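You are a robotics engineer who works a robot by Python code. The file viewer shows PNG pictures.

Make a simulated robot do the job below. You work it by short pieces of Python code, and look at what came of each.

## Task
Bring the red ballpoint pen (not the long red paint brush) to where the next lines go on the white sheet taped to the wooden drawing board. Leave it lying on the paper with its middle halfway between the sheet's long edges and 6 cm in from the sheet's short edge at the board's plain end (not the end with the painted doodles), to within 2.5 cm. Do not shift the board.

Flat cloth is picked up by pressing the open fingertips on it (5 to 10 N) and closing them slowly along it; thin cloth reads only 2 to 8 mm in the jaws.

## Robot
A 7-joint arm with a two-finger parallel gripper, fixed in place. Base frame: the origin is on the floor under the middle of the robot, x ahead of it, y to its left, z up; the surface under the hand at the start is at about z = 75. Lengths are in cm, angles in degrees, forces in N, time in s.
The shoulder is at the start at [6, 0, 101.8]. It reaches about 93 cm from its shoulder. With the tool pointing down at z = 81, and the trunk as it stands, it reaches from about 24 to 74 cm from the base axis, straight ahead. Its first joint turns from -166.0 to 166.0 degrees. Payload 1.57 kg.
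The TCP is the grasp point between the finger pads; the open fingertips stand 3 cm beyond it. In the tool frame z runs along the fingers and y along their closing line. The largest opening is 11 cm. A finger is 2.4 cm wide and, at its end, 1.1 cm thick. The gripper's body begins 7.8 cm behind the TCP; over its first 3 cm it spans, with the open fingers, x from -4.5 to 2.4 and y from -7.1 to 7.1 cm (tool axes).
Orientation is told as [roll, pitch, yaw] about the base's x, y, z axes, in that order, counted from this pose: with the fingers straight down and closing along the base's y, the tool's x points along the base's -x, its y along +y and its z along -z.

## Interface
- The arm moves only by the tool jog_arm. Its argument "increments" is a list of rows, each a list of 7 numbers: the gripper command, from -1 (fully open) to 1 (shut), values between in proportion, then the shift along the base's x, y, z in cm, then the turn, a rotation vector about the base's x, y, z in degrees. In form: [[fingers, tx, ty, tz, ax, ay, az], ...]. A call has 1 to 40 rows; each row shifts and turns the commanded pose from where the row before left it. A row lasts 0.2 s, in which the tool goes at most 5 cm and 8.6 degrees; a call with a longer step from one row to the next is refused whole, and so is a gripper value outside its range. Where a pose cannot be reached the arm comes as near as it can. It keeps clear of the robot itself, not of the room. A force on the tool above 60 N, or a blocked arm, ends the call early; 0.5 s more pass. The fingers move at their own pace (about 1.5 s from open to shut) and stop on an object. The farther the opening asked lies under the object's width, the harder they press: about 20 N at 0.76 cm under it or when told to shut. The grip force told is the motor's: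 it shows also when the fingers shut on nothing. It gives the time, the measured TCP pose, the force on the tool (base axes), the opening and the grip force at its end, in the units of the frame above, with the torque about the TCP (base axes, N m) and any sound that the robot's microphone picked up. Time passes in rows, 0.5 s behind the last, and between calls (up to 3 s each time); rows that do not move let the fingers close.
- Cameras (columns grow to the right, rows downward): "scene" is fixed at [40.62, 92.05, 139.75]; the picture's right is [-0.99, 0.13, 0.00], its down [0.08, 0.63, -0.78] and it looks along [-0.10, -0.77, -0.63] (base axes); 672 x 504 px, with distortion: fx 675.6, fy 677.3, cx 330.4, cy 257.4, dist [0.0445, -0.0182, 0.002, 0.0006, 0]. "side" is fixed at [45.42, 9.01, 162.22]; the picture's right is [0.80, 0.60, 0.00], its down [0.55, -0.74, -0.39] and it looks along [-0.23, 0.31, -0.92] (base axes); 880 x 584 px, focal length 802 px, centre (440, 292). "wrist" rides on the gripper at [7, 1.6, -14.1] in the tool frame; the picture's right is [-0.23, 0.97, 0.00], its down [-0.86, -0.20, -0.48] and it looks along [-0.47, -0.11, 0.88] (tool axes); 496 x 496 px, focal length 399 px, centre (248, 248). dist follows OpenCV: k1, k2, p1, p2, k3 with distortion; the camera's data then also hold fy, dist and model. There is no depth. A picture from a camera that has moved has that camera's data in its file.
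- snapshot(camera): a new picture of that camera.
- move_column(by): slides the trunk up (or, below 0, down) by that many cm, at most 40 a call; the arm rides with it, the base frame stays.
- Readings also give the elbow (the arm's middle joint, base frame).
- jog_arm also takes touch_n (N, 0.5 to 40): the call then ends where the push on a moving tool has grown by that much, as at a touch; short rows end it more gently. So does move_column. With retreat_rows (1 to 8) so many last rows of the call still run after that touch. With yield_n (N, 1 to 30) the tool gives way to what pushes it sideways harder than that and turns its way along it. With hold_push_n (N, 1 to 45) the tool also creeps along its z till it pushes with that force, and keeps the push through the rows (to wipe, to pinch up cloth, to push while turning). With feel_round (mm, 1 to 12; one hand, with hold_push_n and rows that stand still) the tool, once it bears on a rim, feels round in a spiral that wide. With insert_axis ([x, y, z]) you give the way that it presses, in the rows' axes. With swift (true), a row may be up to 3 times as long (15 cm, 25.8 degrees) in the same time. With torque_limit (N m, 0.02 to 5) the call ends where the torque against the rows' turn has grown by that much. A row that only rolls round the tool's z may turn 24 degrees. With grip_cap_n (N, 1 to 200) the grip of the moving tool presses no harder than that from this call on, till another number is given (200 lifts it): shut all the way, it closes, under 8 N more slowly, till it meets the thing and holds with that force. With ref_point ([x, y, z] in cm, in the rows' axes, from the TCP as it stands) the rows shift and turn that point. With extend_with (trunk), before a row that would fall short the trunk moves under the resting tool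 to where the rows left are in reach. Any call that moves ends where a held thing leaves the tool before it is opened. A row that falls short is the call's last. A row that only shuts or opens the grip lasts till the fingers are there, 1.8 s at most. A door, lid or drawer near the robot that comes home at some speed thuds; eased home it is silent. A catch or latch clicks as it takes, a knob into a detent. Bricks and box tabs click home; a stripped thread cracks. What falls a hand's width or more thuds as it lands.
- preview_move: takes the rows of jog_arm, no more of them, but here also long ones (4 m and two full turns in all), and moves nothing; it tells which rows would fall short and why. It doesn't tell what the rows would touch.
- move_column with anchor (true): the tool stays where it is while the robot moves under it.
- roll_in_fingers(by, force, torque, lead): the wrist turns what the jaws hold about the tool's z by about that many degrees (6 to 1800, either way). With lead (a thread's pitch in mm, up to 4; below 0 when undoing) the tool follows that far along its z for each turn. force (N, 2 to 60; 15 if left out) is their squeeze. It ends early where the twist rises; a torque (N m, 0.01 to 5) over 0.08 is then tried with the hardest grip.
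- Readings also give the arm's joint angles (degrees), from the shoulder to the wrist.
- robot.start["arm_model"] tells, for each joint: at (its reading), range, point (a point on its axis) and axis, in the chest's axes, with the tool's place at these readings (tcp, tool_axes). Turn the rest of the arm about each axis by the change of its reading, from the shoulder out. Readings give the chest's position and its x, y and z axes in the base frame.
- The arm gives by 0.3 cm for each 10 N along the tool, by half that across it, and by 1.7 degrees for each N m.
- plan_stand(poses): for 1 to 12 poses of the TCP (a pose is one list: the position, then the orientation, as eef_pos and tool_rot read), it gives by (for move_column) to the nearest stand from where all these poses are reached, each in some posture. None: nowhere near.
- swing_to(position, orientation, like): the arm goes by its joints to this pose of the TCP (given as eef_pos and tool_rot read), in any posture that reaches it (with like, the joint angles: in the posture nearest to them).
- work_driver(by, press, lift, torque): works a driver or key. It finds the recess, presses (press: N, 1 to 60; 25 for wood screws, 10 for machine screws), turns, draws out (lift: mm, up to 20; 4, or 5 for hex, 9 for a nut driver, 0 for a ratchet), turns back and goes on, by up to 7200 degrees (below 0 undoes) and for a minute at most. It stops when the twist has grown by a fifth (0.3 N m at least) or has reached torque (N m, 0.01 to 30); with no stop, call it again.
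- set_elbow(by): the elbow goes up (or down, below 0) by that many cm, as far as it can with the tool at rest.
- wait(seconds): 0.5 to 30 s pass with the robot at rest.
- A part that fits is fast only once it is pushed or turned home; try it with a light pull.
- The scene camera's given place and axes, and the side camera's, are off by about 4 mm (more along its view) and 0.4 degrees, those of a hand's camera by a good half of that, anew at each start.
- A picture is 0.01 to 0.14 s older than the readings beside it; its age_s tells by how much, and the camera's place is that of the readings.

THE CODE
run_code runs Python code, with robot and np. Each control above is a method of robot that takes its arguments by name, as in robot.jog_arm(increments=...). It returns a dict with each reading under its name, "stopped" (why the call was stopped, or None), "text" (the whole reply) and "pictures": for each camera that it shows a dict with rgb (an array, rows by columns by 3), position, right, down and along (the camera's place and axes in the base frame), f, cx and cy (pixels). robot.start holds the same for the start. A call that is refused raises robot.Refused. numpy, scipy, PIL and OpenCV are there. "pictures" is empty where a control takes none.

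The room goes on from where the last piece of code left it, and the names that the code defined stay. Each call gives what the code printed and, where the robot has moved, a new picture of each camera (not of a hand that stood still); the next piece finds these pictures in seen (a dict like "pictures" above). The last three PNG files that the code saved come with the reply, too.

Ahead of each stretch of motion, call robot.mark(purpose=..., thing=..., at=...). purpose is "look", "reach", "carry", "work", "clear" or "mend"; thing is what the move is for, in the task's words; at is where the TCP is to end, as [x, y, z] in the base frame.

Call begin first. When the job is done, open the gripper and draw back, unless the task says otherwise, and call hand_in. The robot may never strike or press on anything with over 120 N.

Request:
begin()

```text
The code runs in /workdir/runs/start0.
clock: 0.0
eef_pos: [13.59, 36.55, 98.88]
tool_rot: [0.0, 0.1, 0.0]
force: [0.0, 0.3, 0.1]
torque: [0.03, -0.03, -0.03]
finger_gap: 10.99
gripper_force: 0.0
joint angles: [-78.0, -16.5, 23.6, 102.0, 0.0, 71.0, 78.0]
elbow: [5.94, 1.05, 131.98]
trunk travel left (down, up): [-42.5, 16.5]
chest position: [0.07, 0.11, 101.81]
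chest axes: [[1.0, 0.0004, 0.0], [-0.0004, 1.0, -0.0001], [0.0, 0.0001, 1.0]]
at 0 s; pictures: scene, wrist, side
```

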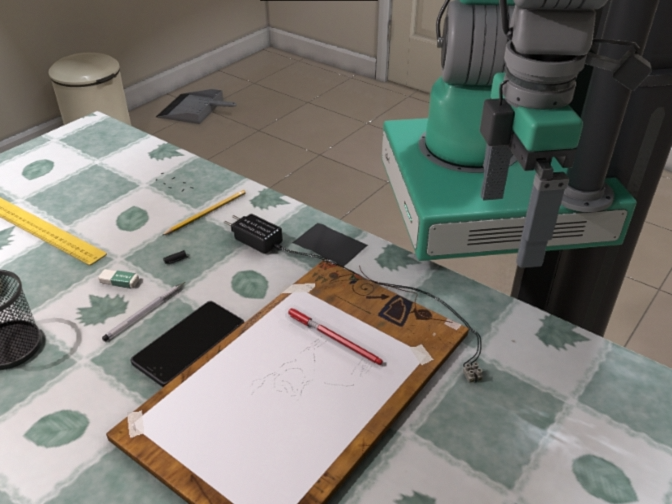

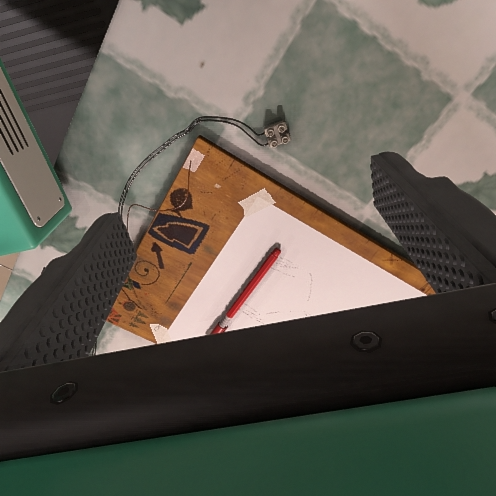

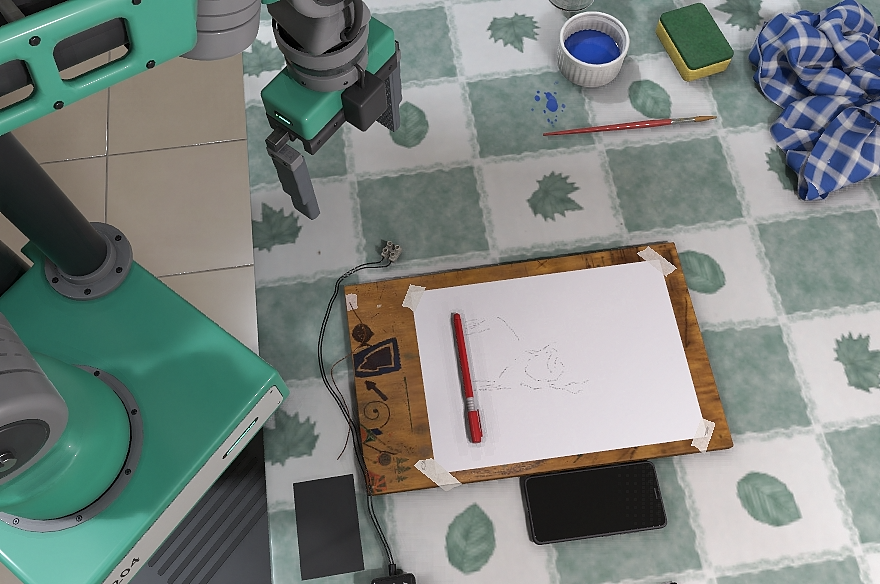

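```python
from PIL import Image
import cv2
S=robot.start
print(S.keys())
for k,v in S['pictures'].items():
    print(k,{a:(b if a!='rgb' else b.shape) for a,b in v.items()})
print(S['arm_model'])
def crop(img,x0,y0,x1,y1,s,name):
    im=Image.fromarray(img[y0:y1,x0:x1]).resize(((x1-x0)*s,(y1-y0)*s),Image.BICUBIC); im.save(name)
P=S['pictures']
crop(P['side']['rgb'],330,220,750,510,3,'a.png')
crop(P['scene']['rgb'],90,240,490,504,3,'b.png')
crop(P['wrist']['rgb'],90,110,450,370,3,'c.png')
```

```text
dict_keys(['stopped', 'text', 'clock', 'eef_pos', 'tool_rot', 'force', 'torque', 'finger_gap', 'gripper_force', 'joint angles', 'elbow', 'trunk travel left (down, up)', 'chest position', 'chest axes', 'pictures', 'arm_model'])
scene {'position': array([ 40.62,  92.05, 139.75]), 'right': array([-0.992 ,  0.1259,  0.    ]), 'down': array([ 0.0794,  0.6257, -0.776 ]), 'along': array([-0.0977, -0.7698, -0.6307]), 'f': 675.6, 'cx': 330.4, 'cy': 257.4, 'fy': 677.3, 'dist': array([ 0.0445, -0.0182,  0.002 ,  0.0006,  0.    ]), 'model': 'radial', 'age_s': 0.105, 'rgb': (504, 672, 3)}
wrist {'position': array([  6.64,  38.22, 113.21]), 'right': array([ 0.2258,  0.9741, -0.    ]), 'down': array([ 0.8559, -0.1984,  0.4776]), 'along': array([ 0.4652, -0.1079, -0.8787]), 'f': 399.4, 'cx': 248.0, 'cy': 248.0, 'age_s': 0.023, 'rgb': (496, 496, 3)}
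side {'position': array([ 45.42,   9.01, 162.22]), 'right': array([0.7989, 0.6014, 0.    ]), 'down': array([ 0.5543, -0.7364, -0.3879]), 'along': array([-0.2333,  0.3099, -0.9217]), 'f': 802.3, 'cx': 440.0, 'cy': 292.0, 'age_s': 0.101, 'rgb': (584, 880, 3)}
{'at': [-78.04, -16.52, 23.58, 101.96, 0.0, 70.99, 78.01], 'range': [[-164.0, 164.0], [-84.0, 118.0], [-26.0, 95.0], [2.0, 147.0], [-84.0, 84.0], [-115.0, 115.0], [-172.0, 172.0]], 'point': [[6.0, -0.01, -16.4], [6.0, -0.01, 0.01], [5.08, -4.36, 15.0], [6.24, 1.12, 30.07], [12.23, 29.39, 24.03], [13.75, 36.54, 21.52], [13.75, 36.54, 14.52]], 'axis': [[0.0, 0.0001, -1.0], [-0.9783, 0.2073, 0.0001], [-0.9783, 0.2073, 0.0001], [-0.9783, 0.2073, 0.0001], [-0.0676, -0.3187, -0.9454], [-0.9783, 0.2073, 0.0001], [-0.0001, 0.0, -1.0]], 'slides': [False, False, False, False, False, False, False], 'tcp': [13.75, 36.54, -2.78], 'tool_axes': [[-1.0, -0.0005, 0.0001], [-0.0005, 1.0, 0.0], [-0.0001, 0.0, -1.0]]}
at 0 s; pictures: a.png, b.png, c.png
```

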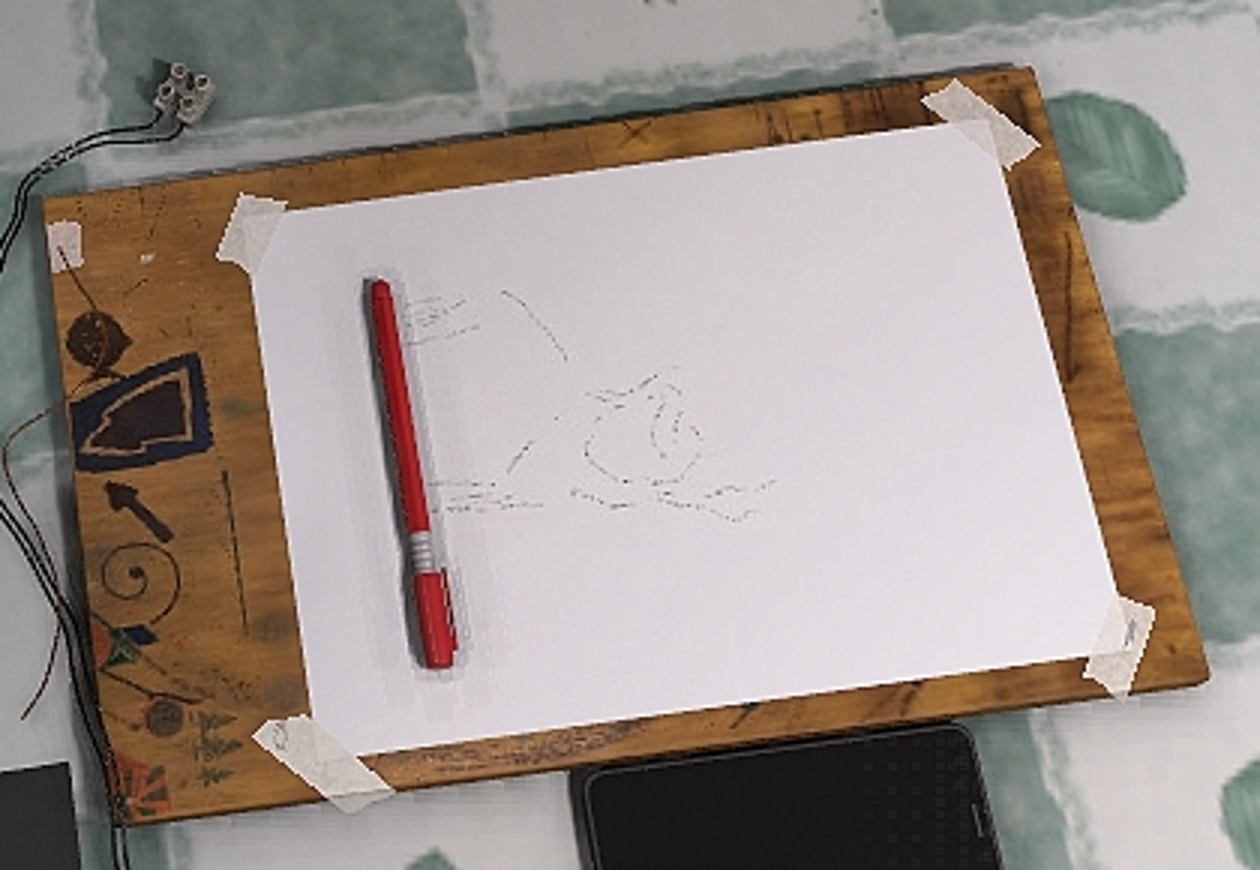

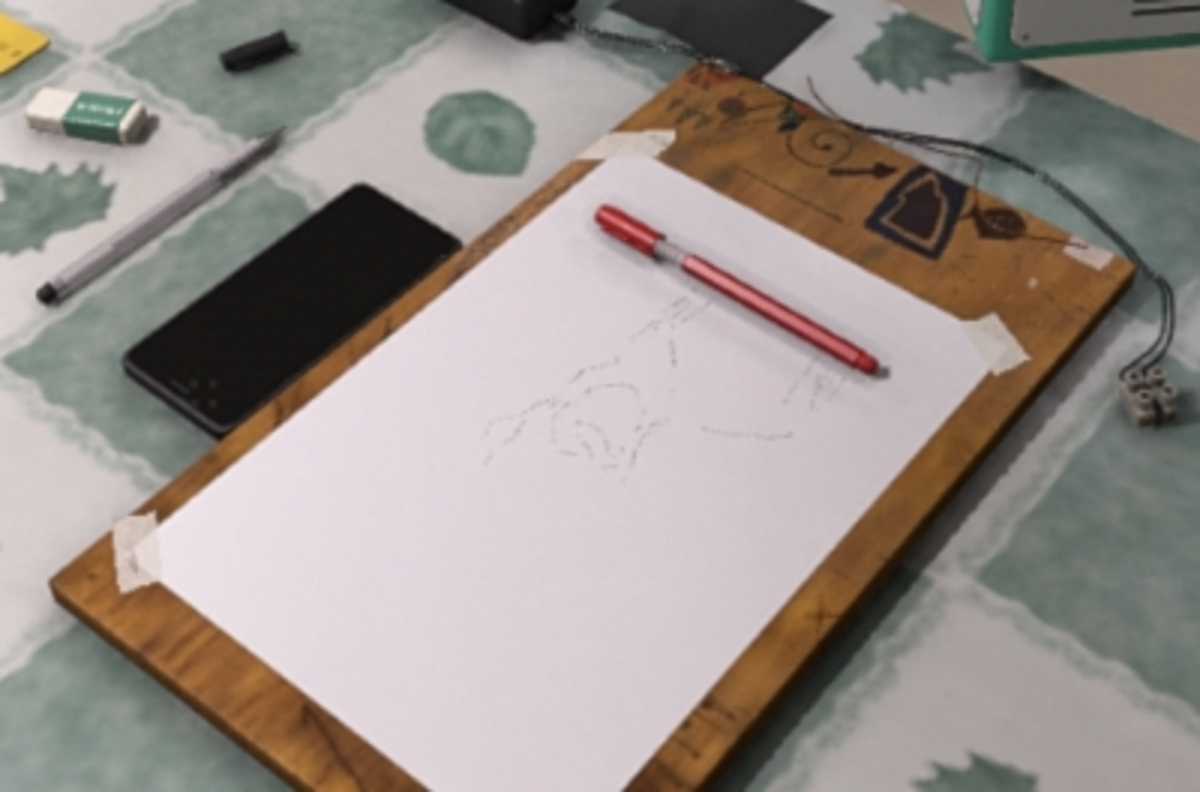

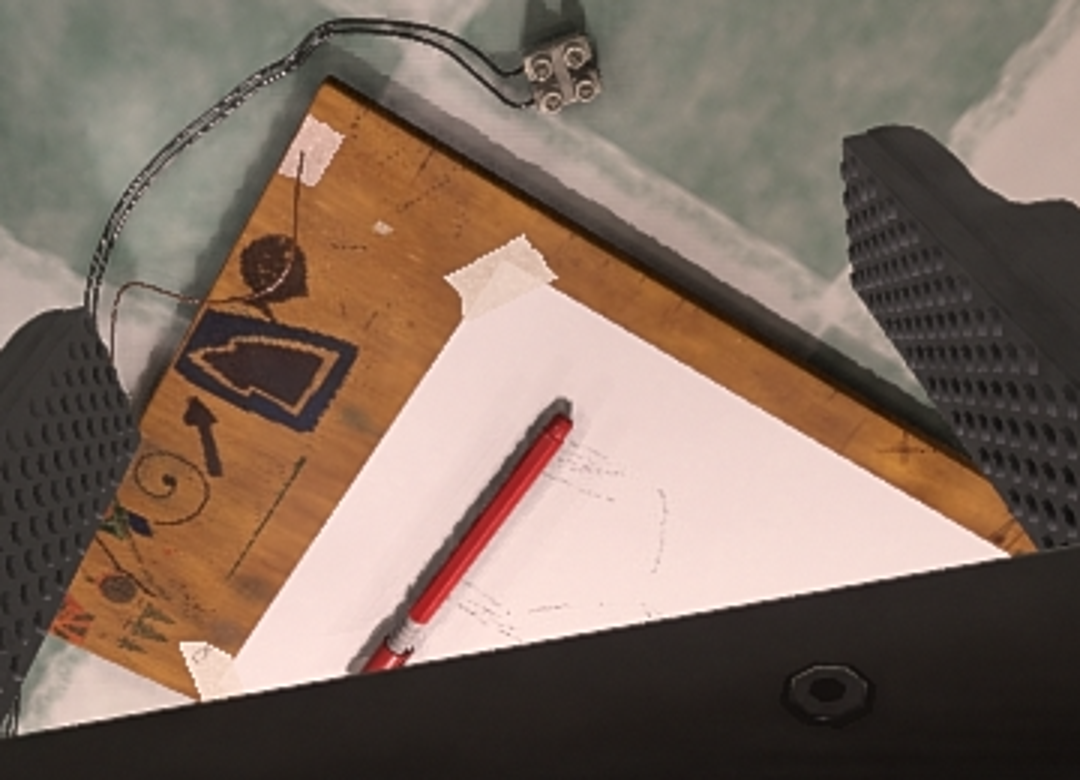

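```python
def ray(c,u,v):
    if 'dist' in c:
        K=np.array([[c['f'],0,c['cx']],[0,c['fy'],c['cy']],[0,0,1]])
        x,y=cv2.undistortPoints(np.array([[[u,v]]],float),K,np.array(c['dist']))[0,0]
    else:
        x,y=(u-c['cx'])/c['f'],(v-c['cy'])/c['f']
    d=x*np.array(c['right'])+y*np.array(c['down'])+np.array(c['along'])
    return np.array(c['position'],float),d/np.linalg.norm(d)
def onz(c,u,v,z):
    o,d=ray(c,u,v); return o+d*(z-o[2])/d[2]
def tri(rs):
    A=np.zeros((3,3));b=np.zeros(3)
    for o,d in rs:
        M=np.eye(3)-np.outer(d,d);A+=M;b+=M@o
    p=np.linalg.solve(A,b)
    return p,[round(float(np.linalg.norm(np.cross(p-o,d))),2) for o,d in rs]
def proj(c,p):
    q=np.array(p)-c['position'];q=np.array([q@c['right'],q@c['down'],q@c['along']])
    if 'dist' in c:
        K=np.array([[c['f'],0,c['cx']],[0,c['fy'],c['cy']],[0,0,1]])
        return cv2.projectPoints(q[None],np.zeros(3),np.zeros(3),K,np.array(c['dist']))[0][0,0]
    return np.array([c['cx']+c['f']*q[0]/q[2],c['cy']+c['f']*q[1]/q[2]])
off={'side':(330,220),'scene':(90,240),'wrist':(90,110)}
def px(cam,X,Y): return off[cam][0]+X/3, off[cam][1]+Y/3
F={
'board_TL':{'side':(44,198),'scene':(1136,266),'wrist':(328,79)},
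'board_BL':{'side':(114,826),'scene':(697,62),'wrist':(50,634)},
'board_BR':{'side':(1210,680),'scene':(50,582)},
'board_TR':{'side':(1031,67)},
'sheet_TL':{'side':(246,217),'scene':(1008,345),'wrist':(503,259)},
'sheet_BL':{'side':(316,760),'scene':(628,142)},
'sheet_BR':{'side':(1133,650),'scene':(133,556)},
'sheet_TR':{'side':(990,119)},
'pen_tail':{'side':(380,281),'scene':(876,368),'wrist':(567,418)},
'pen_cap':{'side':(440,667),'scene':(598,213)},
'pen_band':{'side':(419,533),'scene':(683,260),'wrist':(417,620)},
'spiral':{'side':(136,573),'scene':(827,147),'wrist':(169,481)},
'spot':{'side':(147,259),'scene':(1033,283),'wrist':(382,229)},
'X':{'side':(637,131),'scene':(824,615),'wrist':(907,450)},
}
np.set_printoptions(precision=2,suppress=True)
for n,f in F.items():
    rs=[ray(P[c],*px(c,*xy)) for c,xy in f.items()]
    s=''
    if len(rs)>1: s=tri(rs)
    print(n,s,{c:onz(P[c],*px(c,*xy),76.2)[:2] for c,xy in f.items()})
```

```text
board_TL (array([14.27, 31.78, 76.17]), [0.08, 0.41, 0.4]) {'side': array([14.3 , 31.85]), 'scene': array([14.58, 31.49]), 'wrist': array([13.89, 31.96])}
board_BL (array([31.89, 15.08, 76.18]), [0.41, 0.17, 0.29]) {'side': array([31.55, 14.85]), 'scene': array([32.06, 15.09]), 'wrist': array([32.02, 15.34])}
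board_BR (array([59.67, 42.45, 76.28]), [0.04, 0.04]) {'side': array([59.72, 42.49]), 'scene': array([59.65, 42.39])}
board_TR  {'side': array([42.07, 59.86])}
sheet_TL (array([21.08, 35.8 , 76.37]), [0.1, 0.34, 0.34]) {'side': array([21.07, 35.94]), 'scene': array([21.24, 35.35]), 'wrist': array([20.8 , 35.91])}
sheet_BL (array([35.93, 20.9 , 76.5 ]), [0.07, 0.07]) {'side': array([35.82, 20.94]), 'scene': array([35.98, 20.57])}
sheet_BR (array([56.81, 41.71, 76.33]), [0.14, 0.14]) {'side': array([56.97, 41.78]), 'scene': array([56.7 , 41.61])}
sheet_TR  {'side': array([41.95, 56.9 ])}
pen_tail (array([26.97, 36.71, 76.85]), [0.03, 0.24, 0.22]) {'side': array([26.8 , 36.92]), 'scene': array([27.  , 35.93]), 'wrist': array([27.13, 36.83])}
pen_cap (array([37.63, 26.09, 77.06]), [0.17, 0.17]) {'side': array([37.38, 26.26]), 'scene': array([37.76, 25.2 ])}
pen_band (array([34.12, 29.58, 77.01]), [0.16, 0.25, 0.13]) {'side': array([33.86, 29.8 ]), 'scene': array([34.27, 28.65]), 'wrist': array([34.59, 29.47])}
spiral (array([26.57, 22.28, 76.26]), [0.1, 0.21, 0.15]) {'side': array([26.49, 22.38]), 'scene': array([26.73, 22.1 ]), 'wrist': array([26.43, 22.28])}
spot (array([19.13, 32.2 , 76.24]), [0.05, 0.27, 0.25]) {'side': array([19.1 , 32.26]), 'scene': array([19.31, 31.95]), 'wrist': array([18.91, 32.31])}
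X (array([31.11, 48.06, 76.57]), [0.13, 0.22, 0.32]) {'side': array([31.12, 48.1 ]), 'scene': array([31.15, 47.58]), 'wrist': array([31.15, 48.42])}
at 0 s; pictures: none, as the robot has not moved
```

```python
from scipy.spatial.transform import Rotation as R
def gcmd(w): return 1-2*w/11.0
def path(p0,p1,rot,g0,g1,n):
    t=np.linspace(0,1,n+1); s=(1-np.cos(np.pi*t))/2
    d=np.diff(s); D=np.array(p1)-np.array(p0)
    return [[float(g0+(g1-g0)*s[i+1]),*map(float,D*d[i]),*map(float,np.array(rot)*d[i])] for i in range(n)]
def show(r):
    print(r['text'])
p0=np.array(S['eef_pos']); hover=np.array([32.3,31.4,85.0])
rows=path(p0,hover,[0,0,-45],-1,gcmd(4.0),11)
pv=robot.preview_move(increments=rows+[[gcmd(4),0,0,-5.7,0,0,0],[gcmd(4),0,0,5,0,0,0],[gcmd(4),12.9,13.6,0,0,0,0],[gcmd(4),0,0,-5,0,0,0]])
print(pv['text'])
```

```text
every row is in reach
at 0 s; pictures: scene, wrist, side
```

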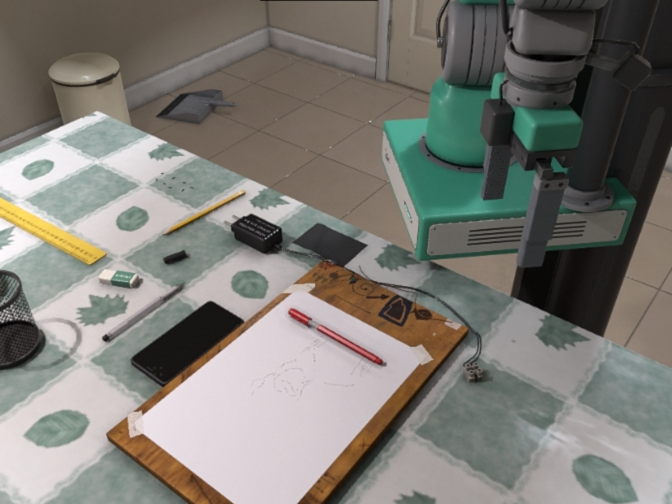

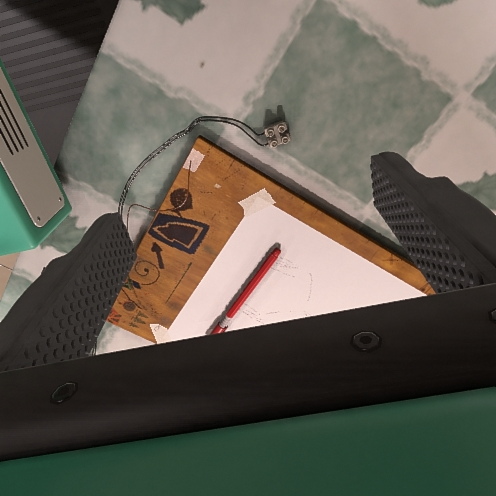

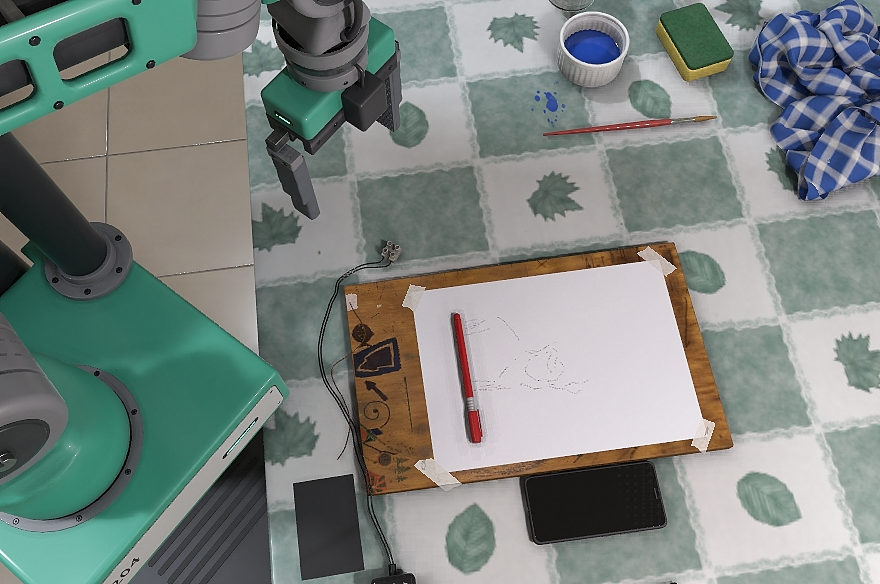

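```python
robot.mark(purpose="reach",thing="red ballpoint pen",at=[32.3,31.4,79.5])
hover=np.array([32.3,31.4,83.5])
r=robot.jog_arm(increments=path(p0,hover,[0,0,-45],-1,gcmd(4.0),11))
show(r)
```

```text
clock: 3.0
eef_pos: [32.37, 31.47, 83.59]
tool_rot: [-0.1, 0.0, -45.0]
force: [0.0, 0.4, 0.5]
torque: [-0.01, -0.04, 0.0]
finger_gap: 4.43
gripper_force: 0.2
joint angles: [-50.0, -2.4, 33.1, 99.5, 0.0, 49.9, 95.0]
elbow: [12.82, 7.96, 128.84]
joints allow a turn about the tool's z of: [70.0, -260.0]
trunk travel left (down, up): [-42.5, 16.5]
chest position: [0.07, 0.11, 101.81]
chest axes: [[1.0, 0.0, 0.0], [0.0, 1.0, -0.0001], [0.0, 0.0001, 1.0]]
at 3 s; pictures: scene, wrist, side
```

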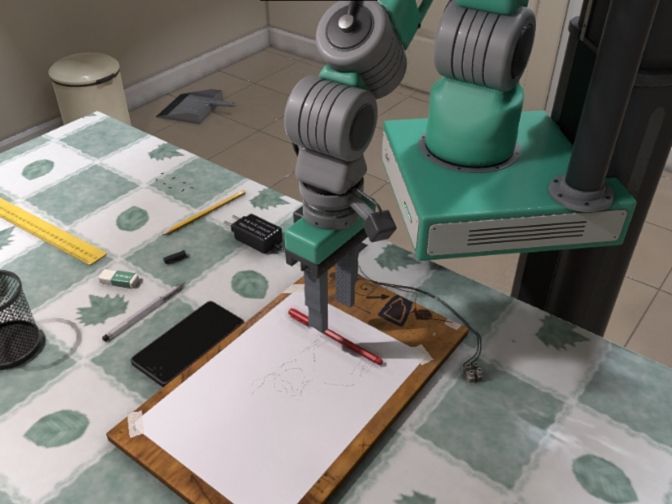

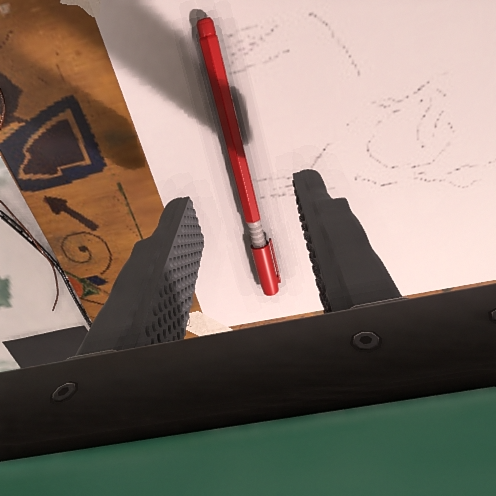

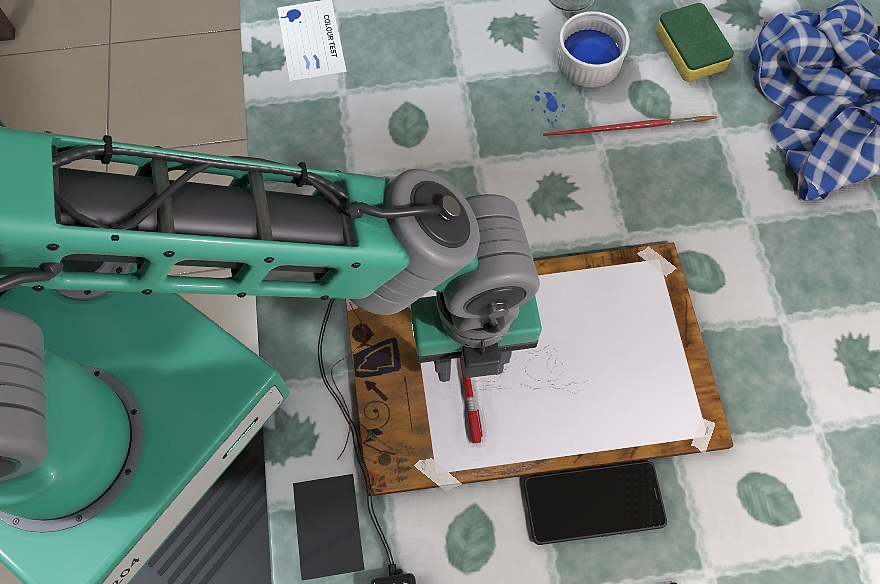

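```python
W=seen['wrist']; print({a:b for a,b in W.items() if a!='rgb'})
for n,uv in {'pen_tail':(205,19),'pen_cap':(271,294),'pen_band':(252,221),'spiral':(83,248)}.items():
    rs=[ray(P[c],*px(c,*xy)) for c,xy in F[n].items()]+[ray(W,*uv)]
    print(n,onz(W,*uv,76.9 if 'pen' in n else 76.25),tri(rs))
img=W['rgb'].copy()
im=cv2.resize(img,None,fx=2,fy=2,interpolation=cv2.INTER_CUBIC)
tcp=np.array(r['eef_pos']); yv=np.array([.7071,.7071,0]); xv=np.array([-.7071,.7071,0])
for z,col in((tcp[2]-3,(0,255,0)),(76.9,(0,0,255))):
    for s in(-2.1,0,2.1):
        for t in (-.6,.6):
            p=tcp+s*yv+t*xv; p[2]=z
            u=proj(W,p)*2; cv2.circle(im,(int(u[0]),int(u[1])),3,col,-1)
Image.fromarray(im).save('a.png')
crop(seen['scene']['rgb'],260,230,420,380,6,'b.png')
```

```text
{'position': array([28.6 , 37.59, 97.69]), 'right': array([ 0.85,  0.53, -0.  ]), 'down': array([ 0.46, -0.75,  0.48]), 'along': array([ 0.25, -0.41, -0.88]), 'f': 399.4, 'cx': 248.0, 'cy': 248.0, 'age_s': 0.039}
pen_tail [26.68 36.93 76.9 ] (array([26.89, 36.78, 76.89]), [0.09, 0.33, 0.15, 0.26])
pen_cap [37.51 25.88 76.9 ] (array([37.57, 26.02, 77.01]), [0.13, 0.22, 0.14])
pen_band [33.8  29.55 76.9 ] (array([34.03, 29.57, 76.97]), [0.08, 0.34, 0.08, 0.25])
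spiral [26.13 22.31 76.25] (array([26.45, 22.31, 76.3 ]), [0.08, 0.32, 0.06, 0.31])
at 3 s; pictures: a.png, b.png
```

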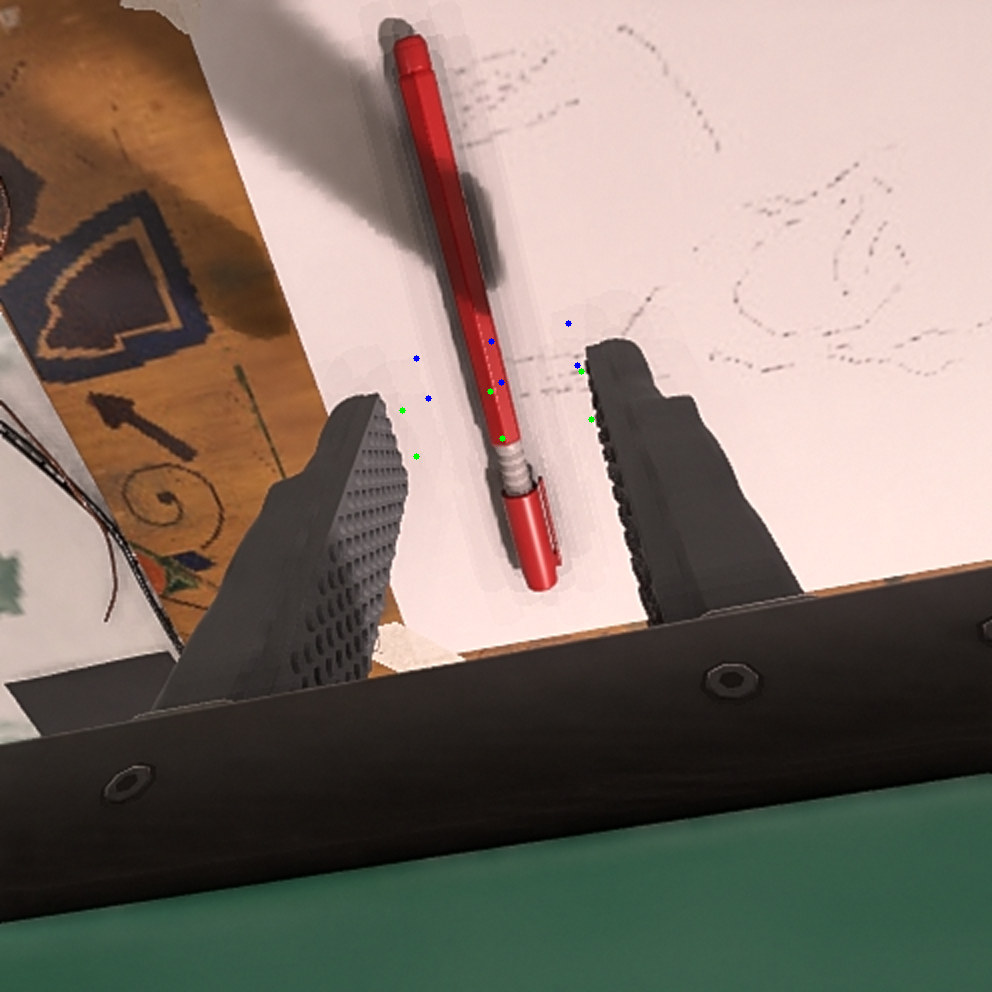

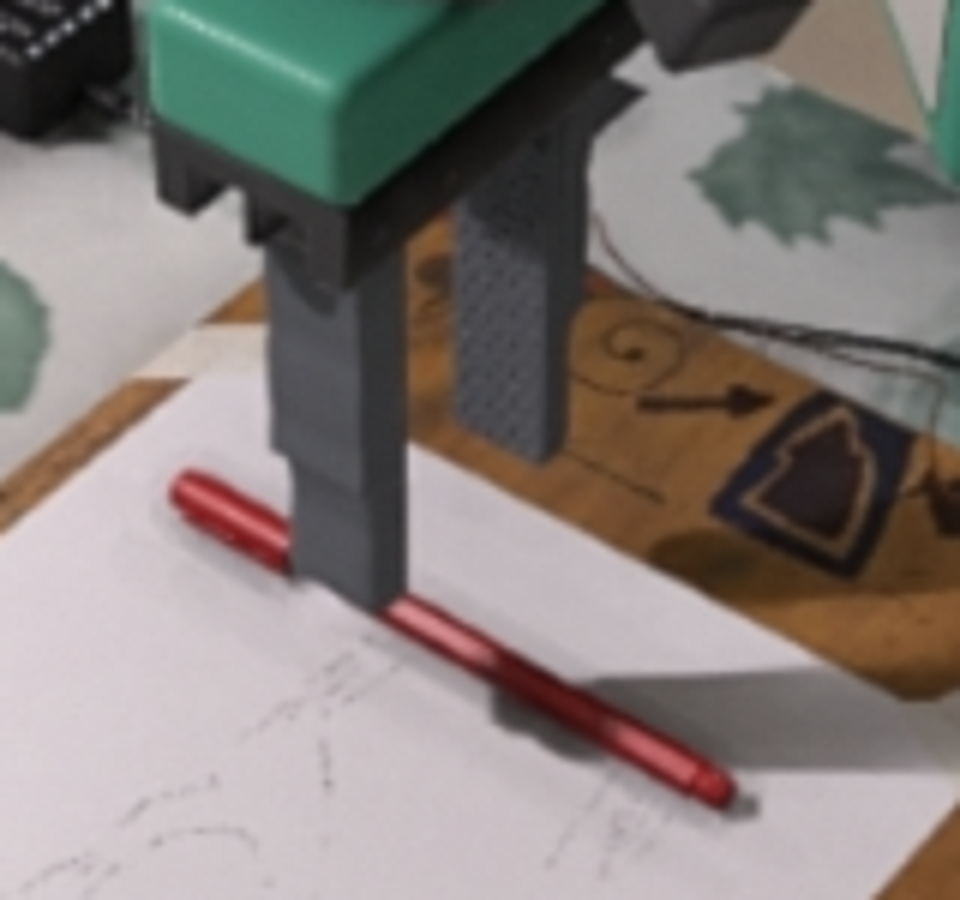

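```python
robot.mark(purpose="reach",thing="red ballpoint pen",at=[32.2,31.35,79.4])
g=gcmd(4.0)
rows=[[g,-0.08,-0.06,-1.3,0,0,0],[g,-0.08,-0.06,-1.3,0,0,0],[g,0,0,-0.7,0,0,0],[g,0,0,-0.4,0,0,0],[g,0,0,-0.25,0,0,0],[g,0,0,-0.15,0,0,0],[g,0,0,-0.08,0,0,0]]
r=robot.jog_arm(increments=rows,touch_n=2.5)
show(r)
```

```text
clock: 5.5
eef_pos: [32.23, 31.26, 79.38]
tool_rot: [-0.1, 0.0, -45.0]
force: [0.0, -0.1, -0.3]
torque: [-0.02, -0.06, 0.03]
finger_gap: 4.0
gripper_force: 0.0
joint angles: [-50.0, 0.7, 35.7, 99.5, 0.0, 44.2, 95.1]
elbow: [14.19, 9.55, 127.94]
joints allow a turn about the tool's z of: [70.0, -260.0]
trunk travel left (down, up): [-42.5, 16.5]
chest position: [0.06, 0.11, 101.81]
chest axes: [[1.0, 0.0, 0.0001], [0.0, 1.0, -0.0001], [-0.0001, 0.0001, 1.0]]
at 5 s; pictures: scene, wrist, side
```

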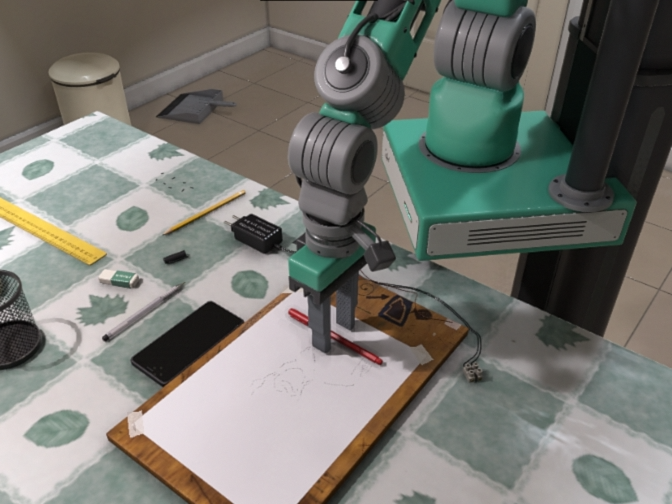

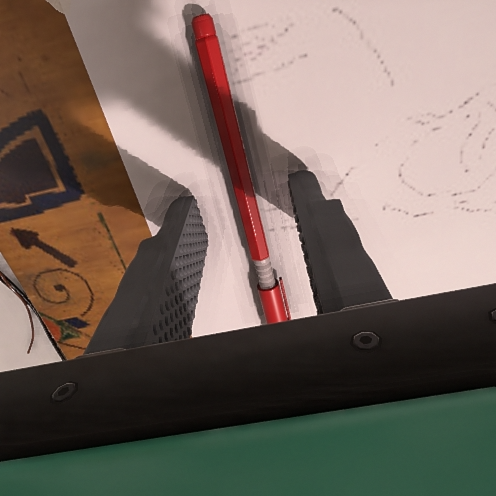

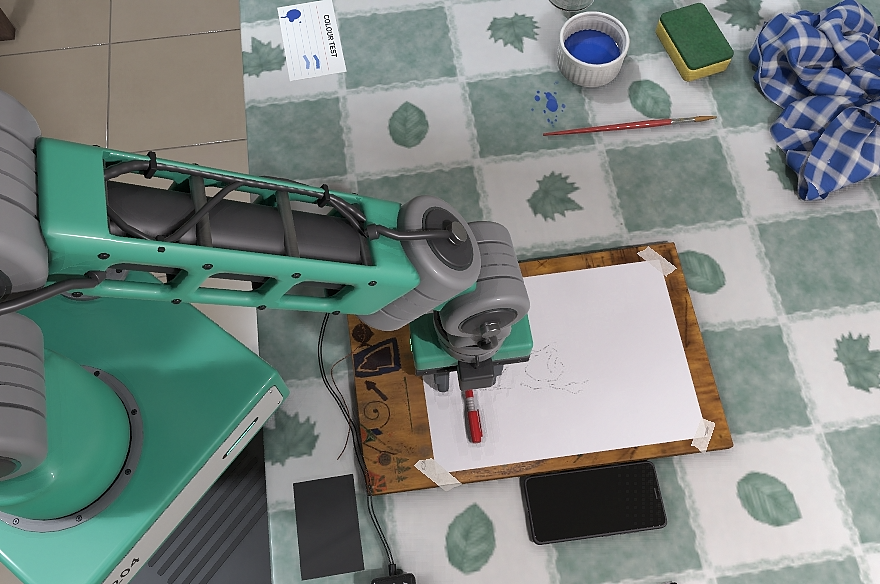

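```python
W2=seen['wrist']
crop(W2['rgb'],130,120,370,300,5,'a.png')
crop(seen['scene']['rgb'],280,290,400,380,9,'b.png')
for n,a,b in (('tail',(205,19),(202,15)),('band',(252,221),(261,260)),('spiral',(83,248),(56,289))):
    print(n,onz(W,*a,76.9 if n!='spiral' else 76.25),onz(W2,*b,76.9 if n!='spiral' else 76.25))
```

```text
tail [26.68 36.93 76.9 ] [26.64 36.94 76.9 ]
band [33.8  29.55 76.9 ] [34.02 29.41 76.9 ]
spiral [26.13 22.31 76.25] [26.03 21.89 76.25]
at 5 s; pictures: a.png, b.png
```

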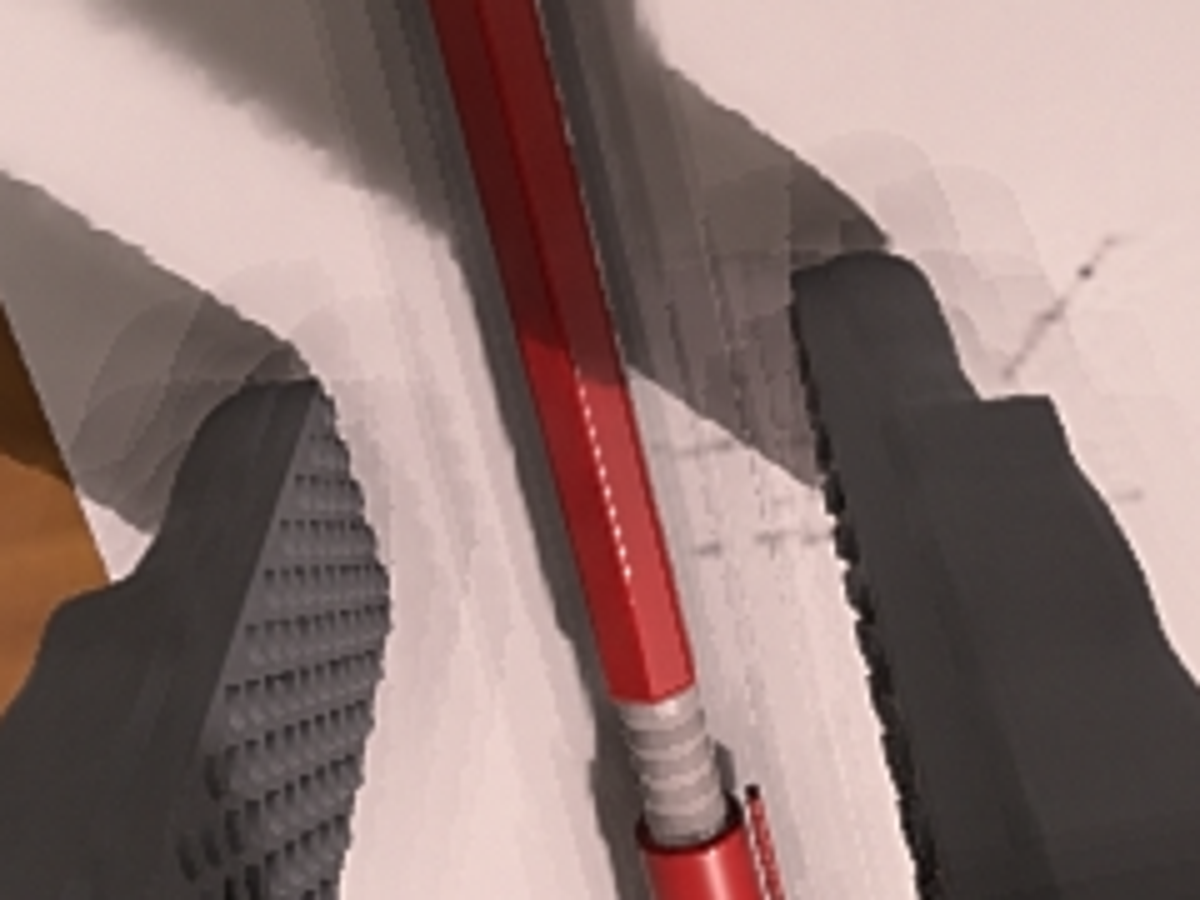

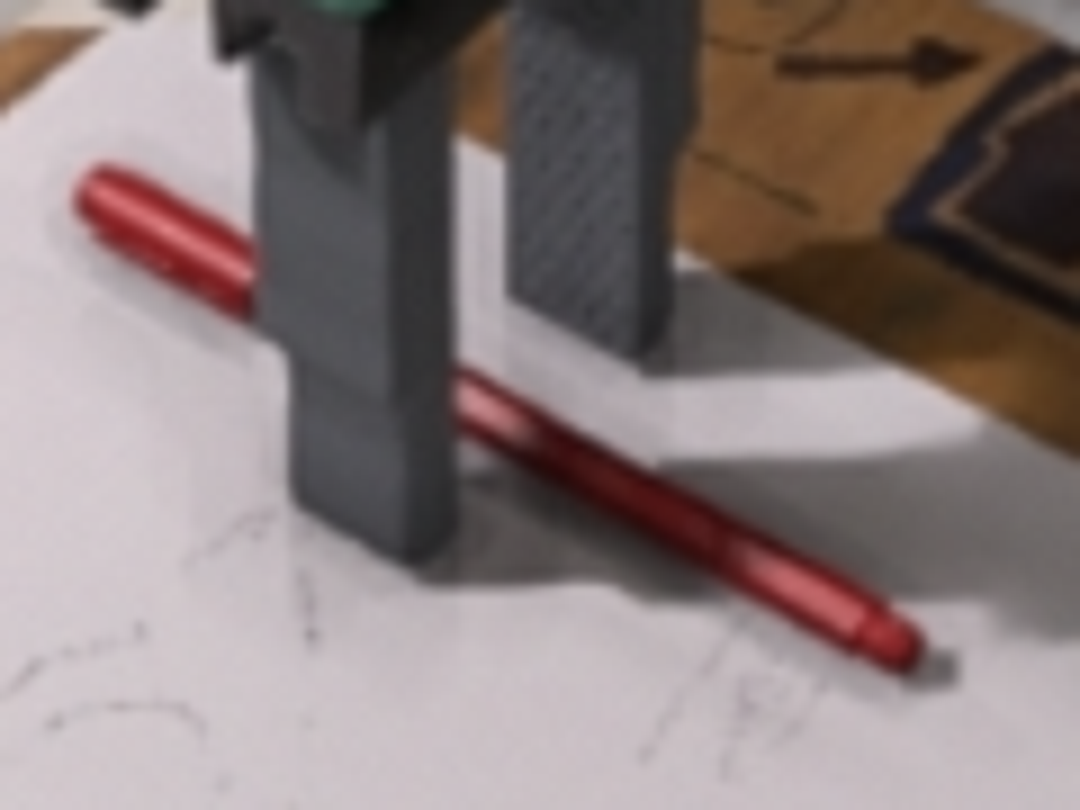

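```python
r=robot.jog_arm(increments=[[1,0,0,0,0,0,0]],grip_cap_n=15)
show(r)
```

```text
clock: 7.2
eef_pos: [32.23, 31.31, 79.34]
tool_rot: [-0.1, 0.0, -45.0]
force: [0.0, 0.7, -0.3]
mean force: [-0.21, -0.11, 0.06]
torque: [0.0, 0.01, -0.01]
finger_gap: 0.85
gripper_force: 14.7
joint angles: [-50.1, 0.8, 35.7, 99.4, 0.0, 44.2, 95.1]
elbow: [14.19, 9.55, 127.94]
joints allow a turn about the tool's z of: [70.0, -260.0]
trunk travel left (down, up): [-42.5, 16.5]
chest position: [0.07, 0.11, 101.81]
chest axes: [[1.0, 0.0, 0.0], [0.0, 1.0, -0.0001], [0.0, 0.0001, 1.0]]
at 7 s; pictures: scene, wrist, side
```

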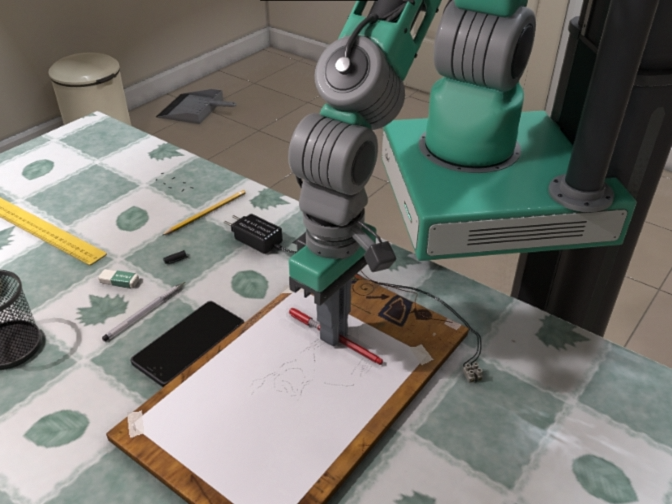

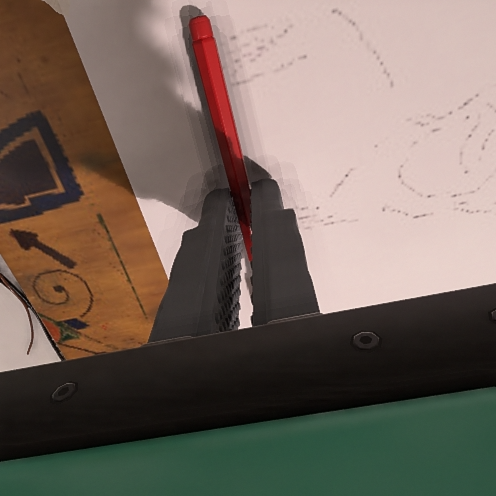

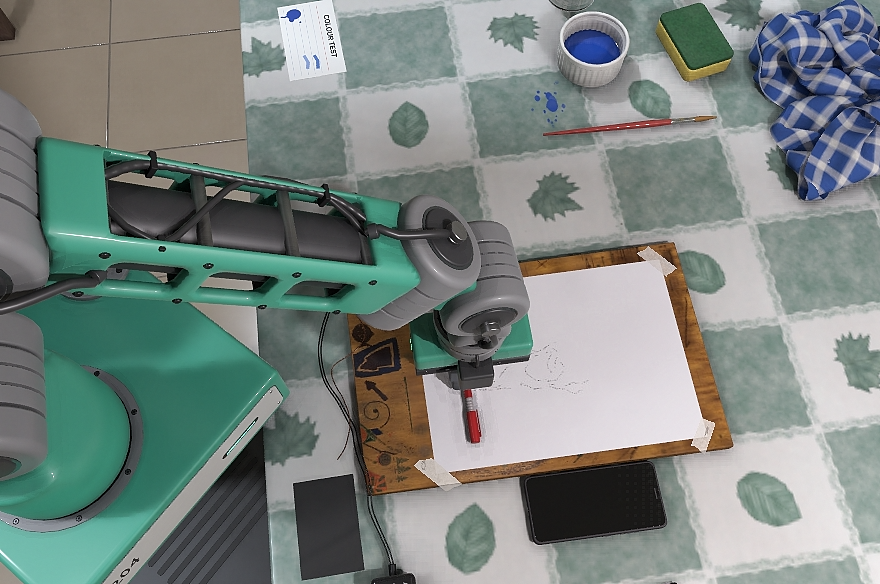

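```python
TL,BL,BR,TR=map(np.array,([21.05,35.85],[35.88,20.92],[56.87,41.73],[41.95,56.8]))
e=(BR+TR)/2; u=e-(TL+BL)/2; u/=np.linalg.norm(u); goal=e-6*u; print(goal)
robot.mark(purpose="carry",thing="red ballpoint pen",at=[float(goal[0]),float(goal[1]),79.35])
pa=np.array(r['eef_pos']); pb=np.array([goal[0],goal[1],80.4])
n=14; t=np.linspace(0,1,n+1); s=(1-np.cos(np.pi*t))/2
c1=pa+[0,0,6.0]; c2=pb+[0,0,5.0]
B=np.array([(1-a)**3*pa+3*(1-a)**2*a*c1+3*(1-a)*a*a*c2+a**3*pb for a in s])
rows=[[1,*map(float,d),0,0,0] for d in np.diff(B,axis=0)]
r=robot.jog_arm(increments=rows)
show(r)
```

```text
[45.16 45.03]
clock: 10.4
eef_pos: [45.34, 44.84, 80.49]
tool_rot: [0.1, -0.1, -45.0]
force: [0.4, 0.1, 0.6]
torque: [0.02, 0.03, 0.01]
finger_gap: 0.72
gripper_force: 17.2
joint angles: [-48.9, 38.3, 21.8, 57.5, 0.3, 62.2, 93.6]
elbow: [22.65, 18.67, 118.41]
joints allow a turn about the tool's z of: [70.0, -260.0]
trunk travel left (down, up): [-42.5, 16.5]
chest position: [0.08, 0.12, 101.81]
chest axes: [[1.0, 0.0, -0.0001], [0.0, 1.0, -0.0002], [0.0001, 0.0002, 1.0]]
at 10 s; pictures: scene, wrist, side
```

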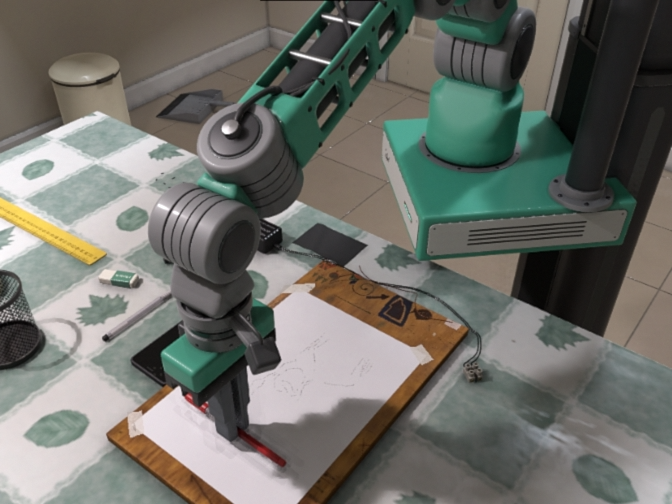

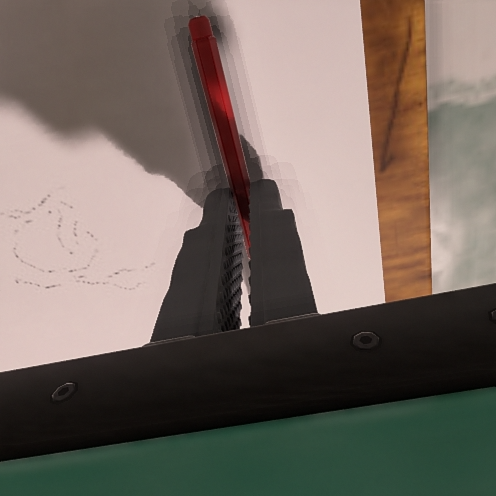

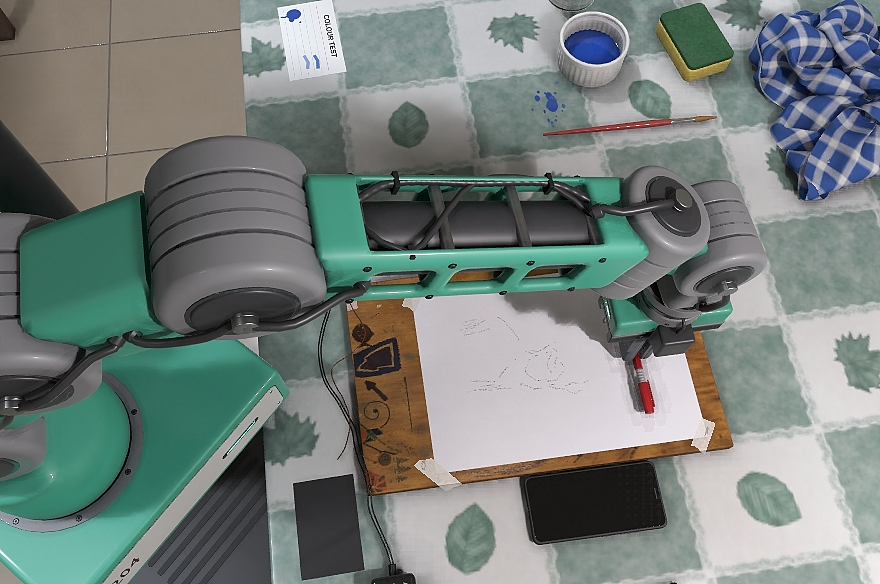

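```python
W3=seen['wrist']
for uv in((361,5),(384,300)):
    p=onz(W3,*uv,76.25); print(p,(p[:2]-np.array(r['eef_pos'][:2]))@u)
rows=[[1,-0.03,0.03,-0.4,0,0,0],[1,-0.03,0.03,-0.3,0,0,0],[1,0,0,-0.2,0,0,0],[1,0,0,-0.12,0,0,0],[1,0,0,-0.08,0,0,0],[1,0,0,-0.06,0,0,0]]
r=robot.jog_arm(increments=rows,touch_n=2.0)
show(r)
```

```text
[44.8  54.22 76.25] 6.239517636274576
[55.1  43.81 76.25] 6.185959567655013
clock: 11.8
eef_pos: [45.17, 44.98, 79.62]
tool_rot: [0.1, 0.0, -45.0]
force: [0.3, -1.9, 0.7]
torque: [0.03, 0.03, 0.01]
finger_gap: 0.72
gripper_force: 16.9
joint angles: [-49.0, 39.1, 22.1, 57.2, 0.1, 61.4, 93.9]
elbow: [22.58, 19.08, 118.39]
joints allow a turn about the tool's z of: [70.0, -260.0]
trunk travel left (down, up): [-42.5, 16.5]
chest position: [0.07, 0.11, 101.81]
chest axes: [[1.0, 0.0, 0.0], [0.0, 1.0, -0.0001], [0.0, 0.0001, 1.0]]
stopped in row 5: the force on the tool changed by as much as was asked; the commanded pose now lies on the row's line, as far along as the tool got
at 12 s; pictures: scene, wrist, side
```

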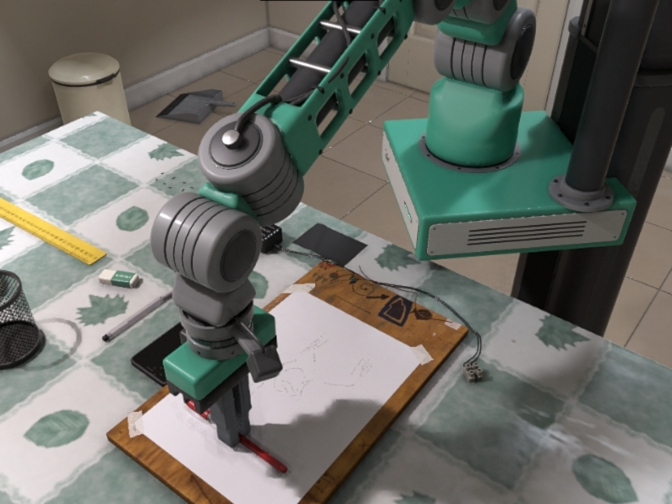

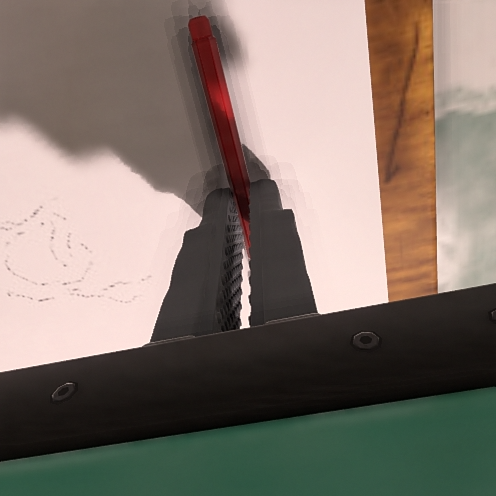

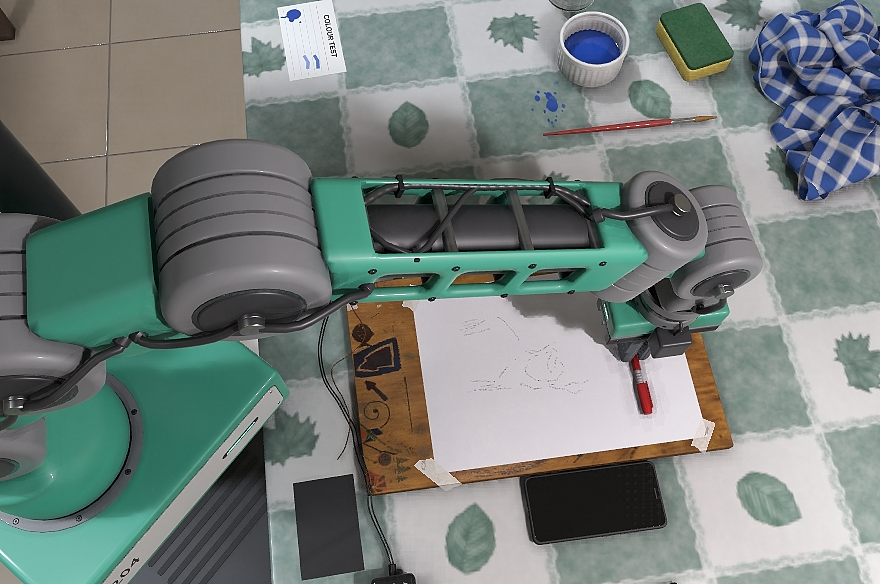

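```python
q=robot.wait(seconds=0.5); show(q)
crop(seen['scene']['rgb'],170,380,310,490,8,'a.png')
crop(seen['side']['rgb'],600,330,690,430,9,'b.png')
crop(seen['wrist']['rgb'],150,0,330,240,4,'c.png')
```

```text
clock: 12.3
eef_pos: [45.16, 44.99, 79.63]
tool_rot: [0.1, -0.1, -45.0]
force: [0.8, 0.2, 1.2]
mean force: [0.16, -0.15, 0.8]
torque: [0.06, 0.04, 0.03]
finger_gap: 0.72
gripper_force: 17.0
joint angles: [-49.0, 39.1, 22.1, 57.2, 0.2, 61.4, 93.9]
elbow: [22.37, 19.19, 118.02]
trunk travel left (down, up): [-42.5, 16.5]
chest position: [0.07, 0.11, 101.81]
chest axes: [[1.0, 0.0, 0.0], [0.0, 1.0, -0.0001], [0.0, 0.0001, 1.0]]
at 12 s; pictures: scene, wrist, side, a.png, b.png, c.png
```

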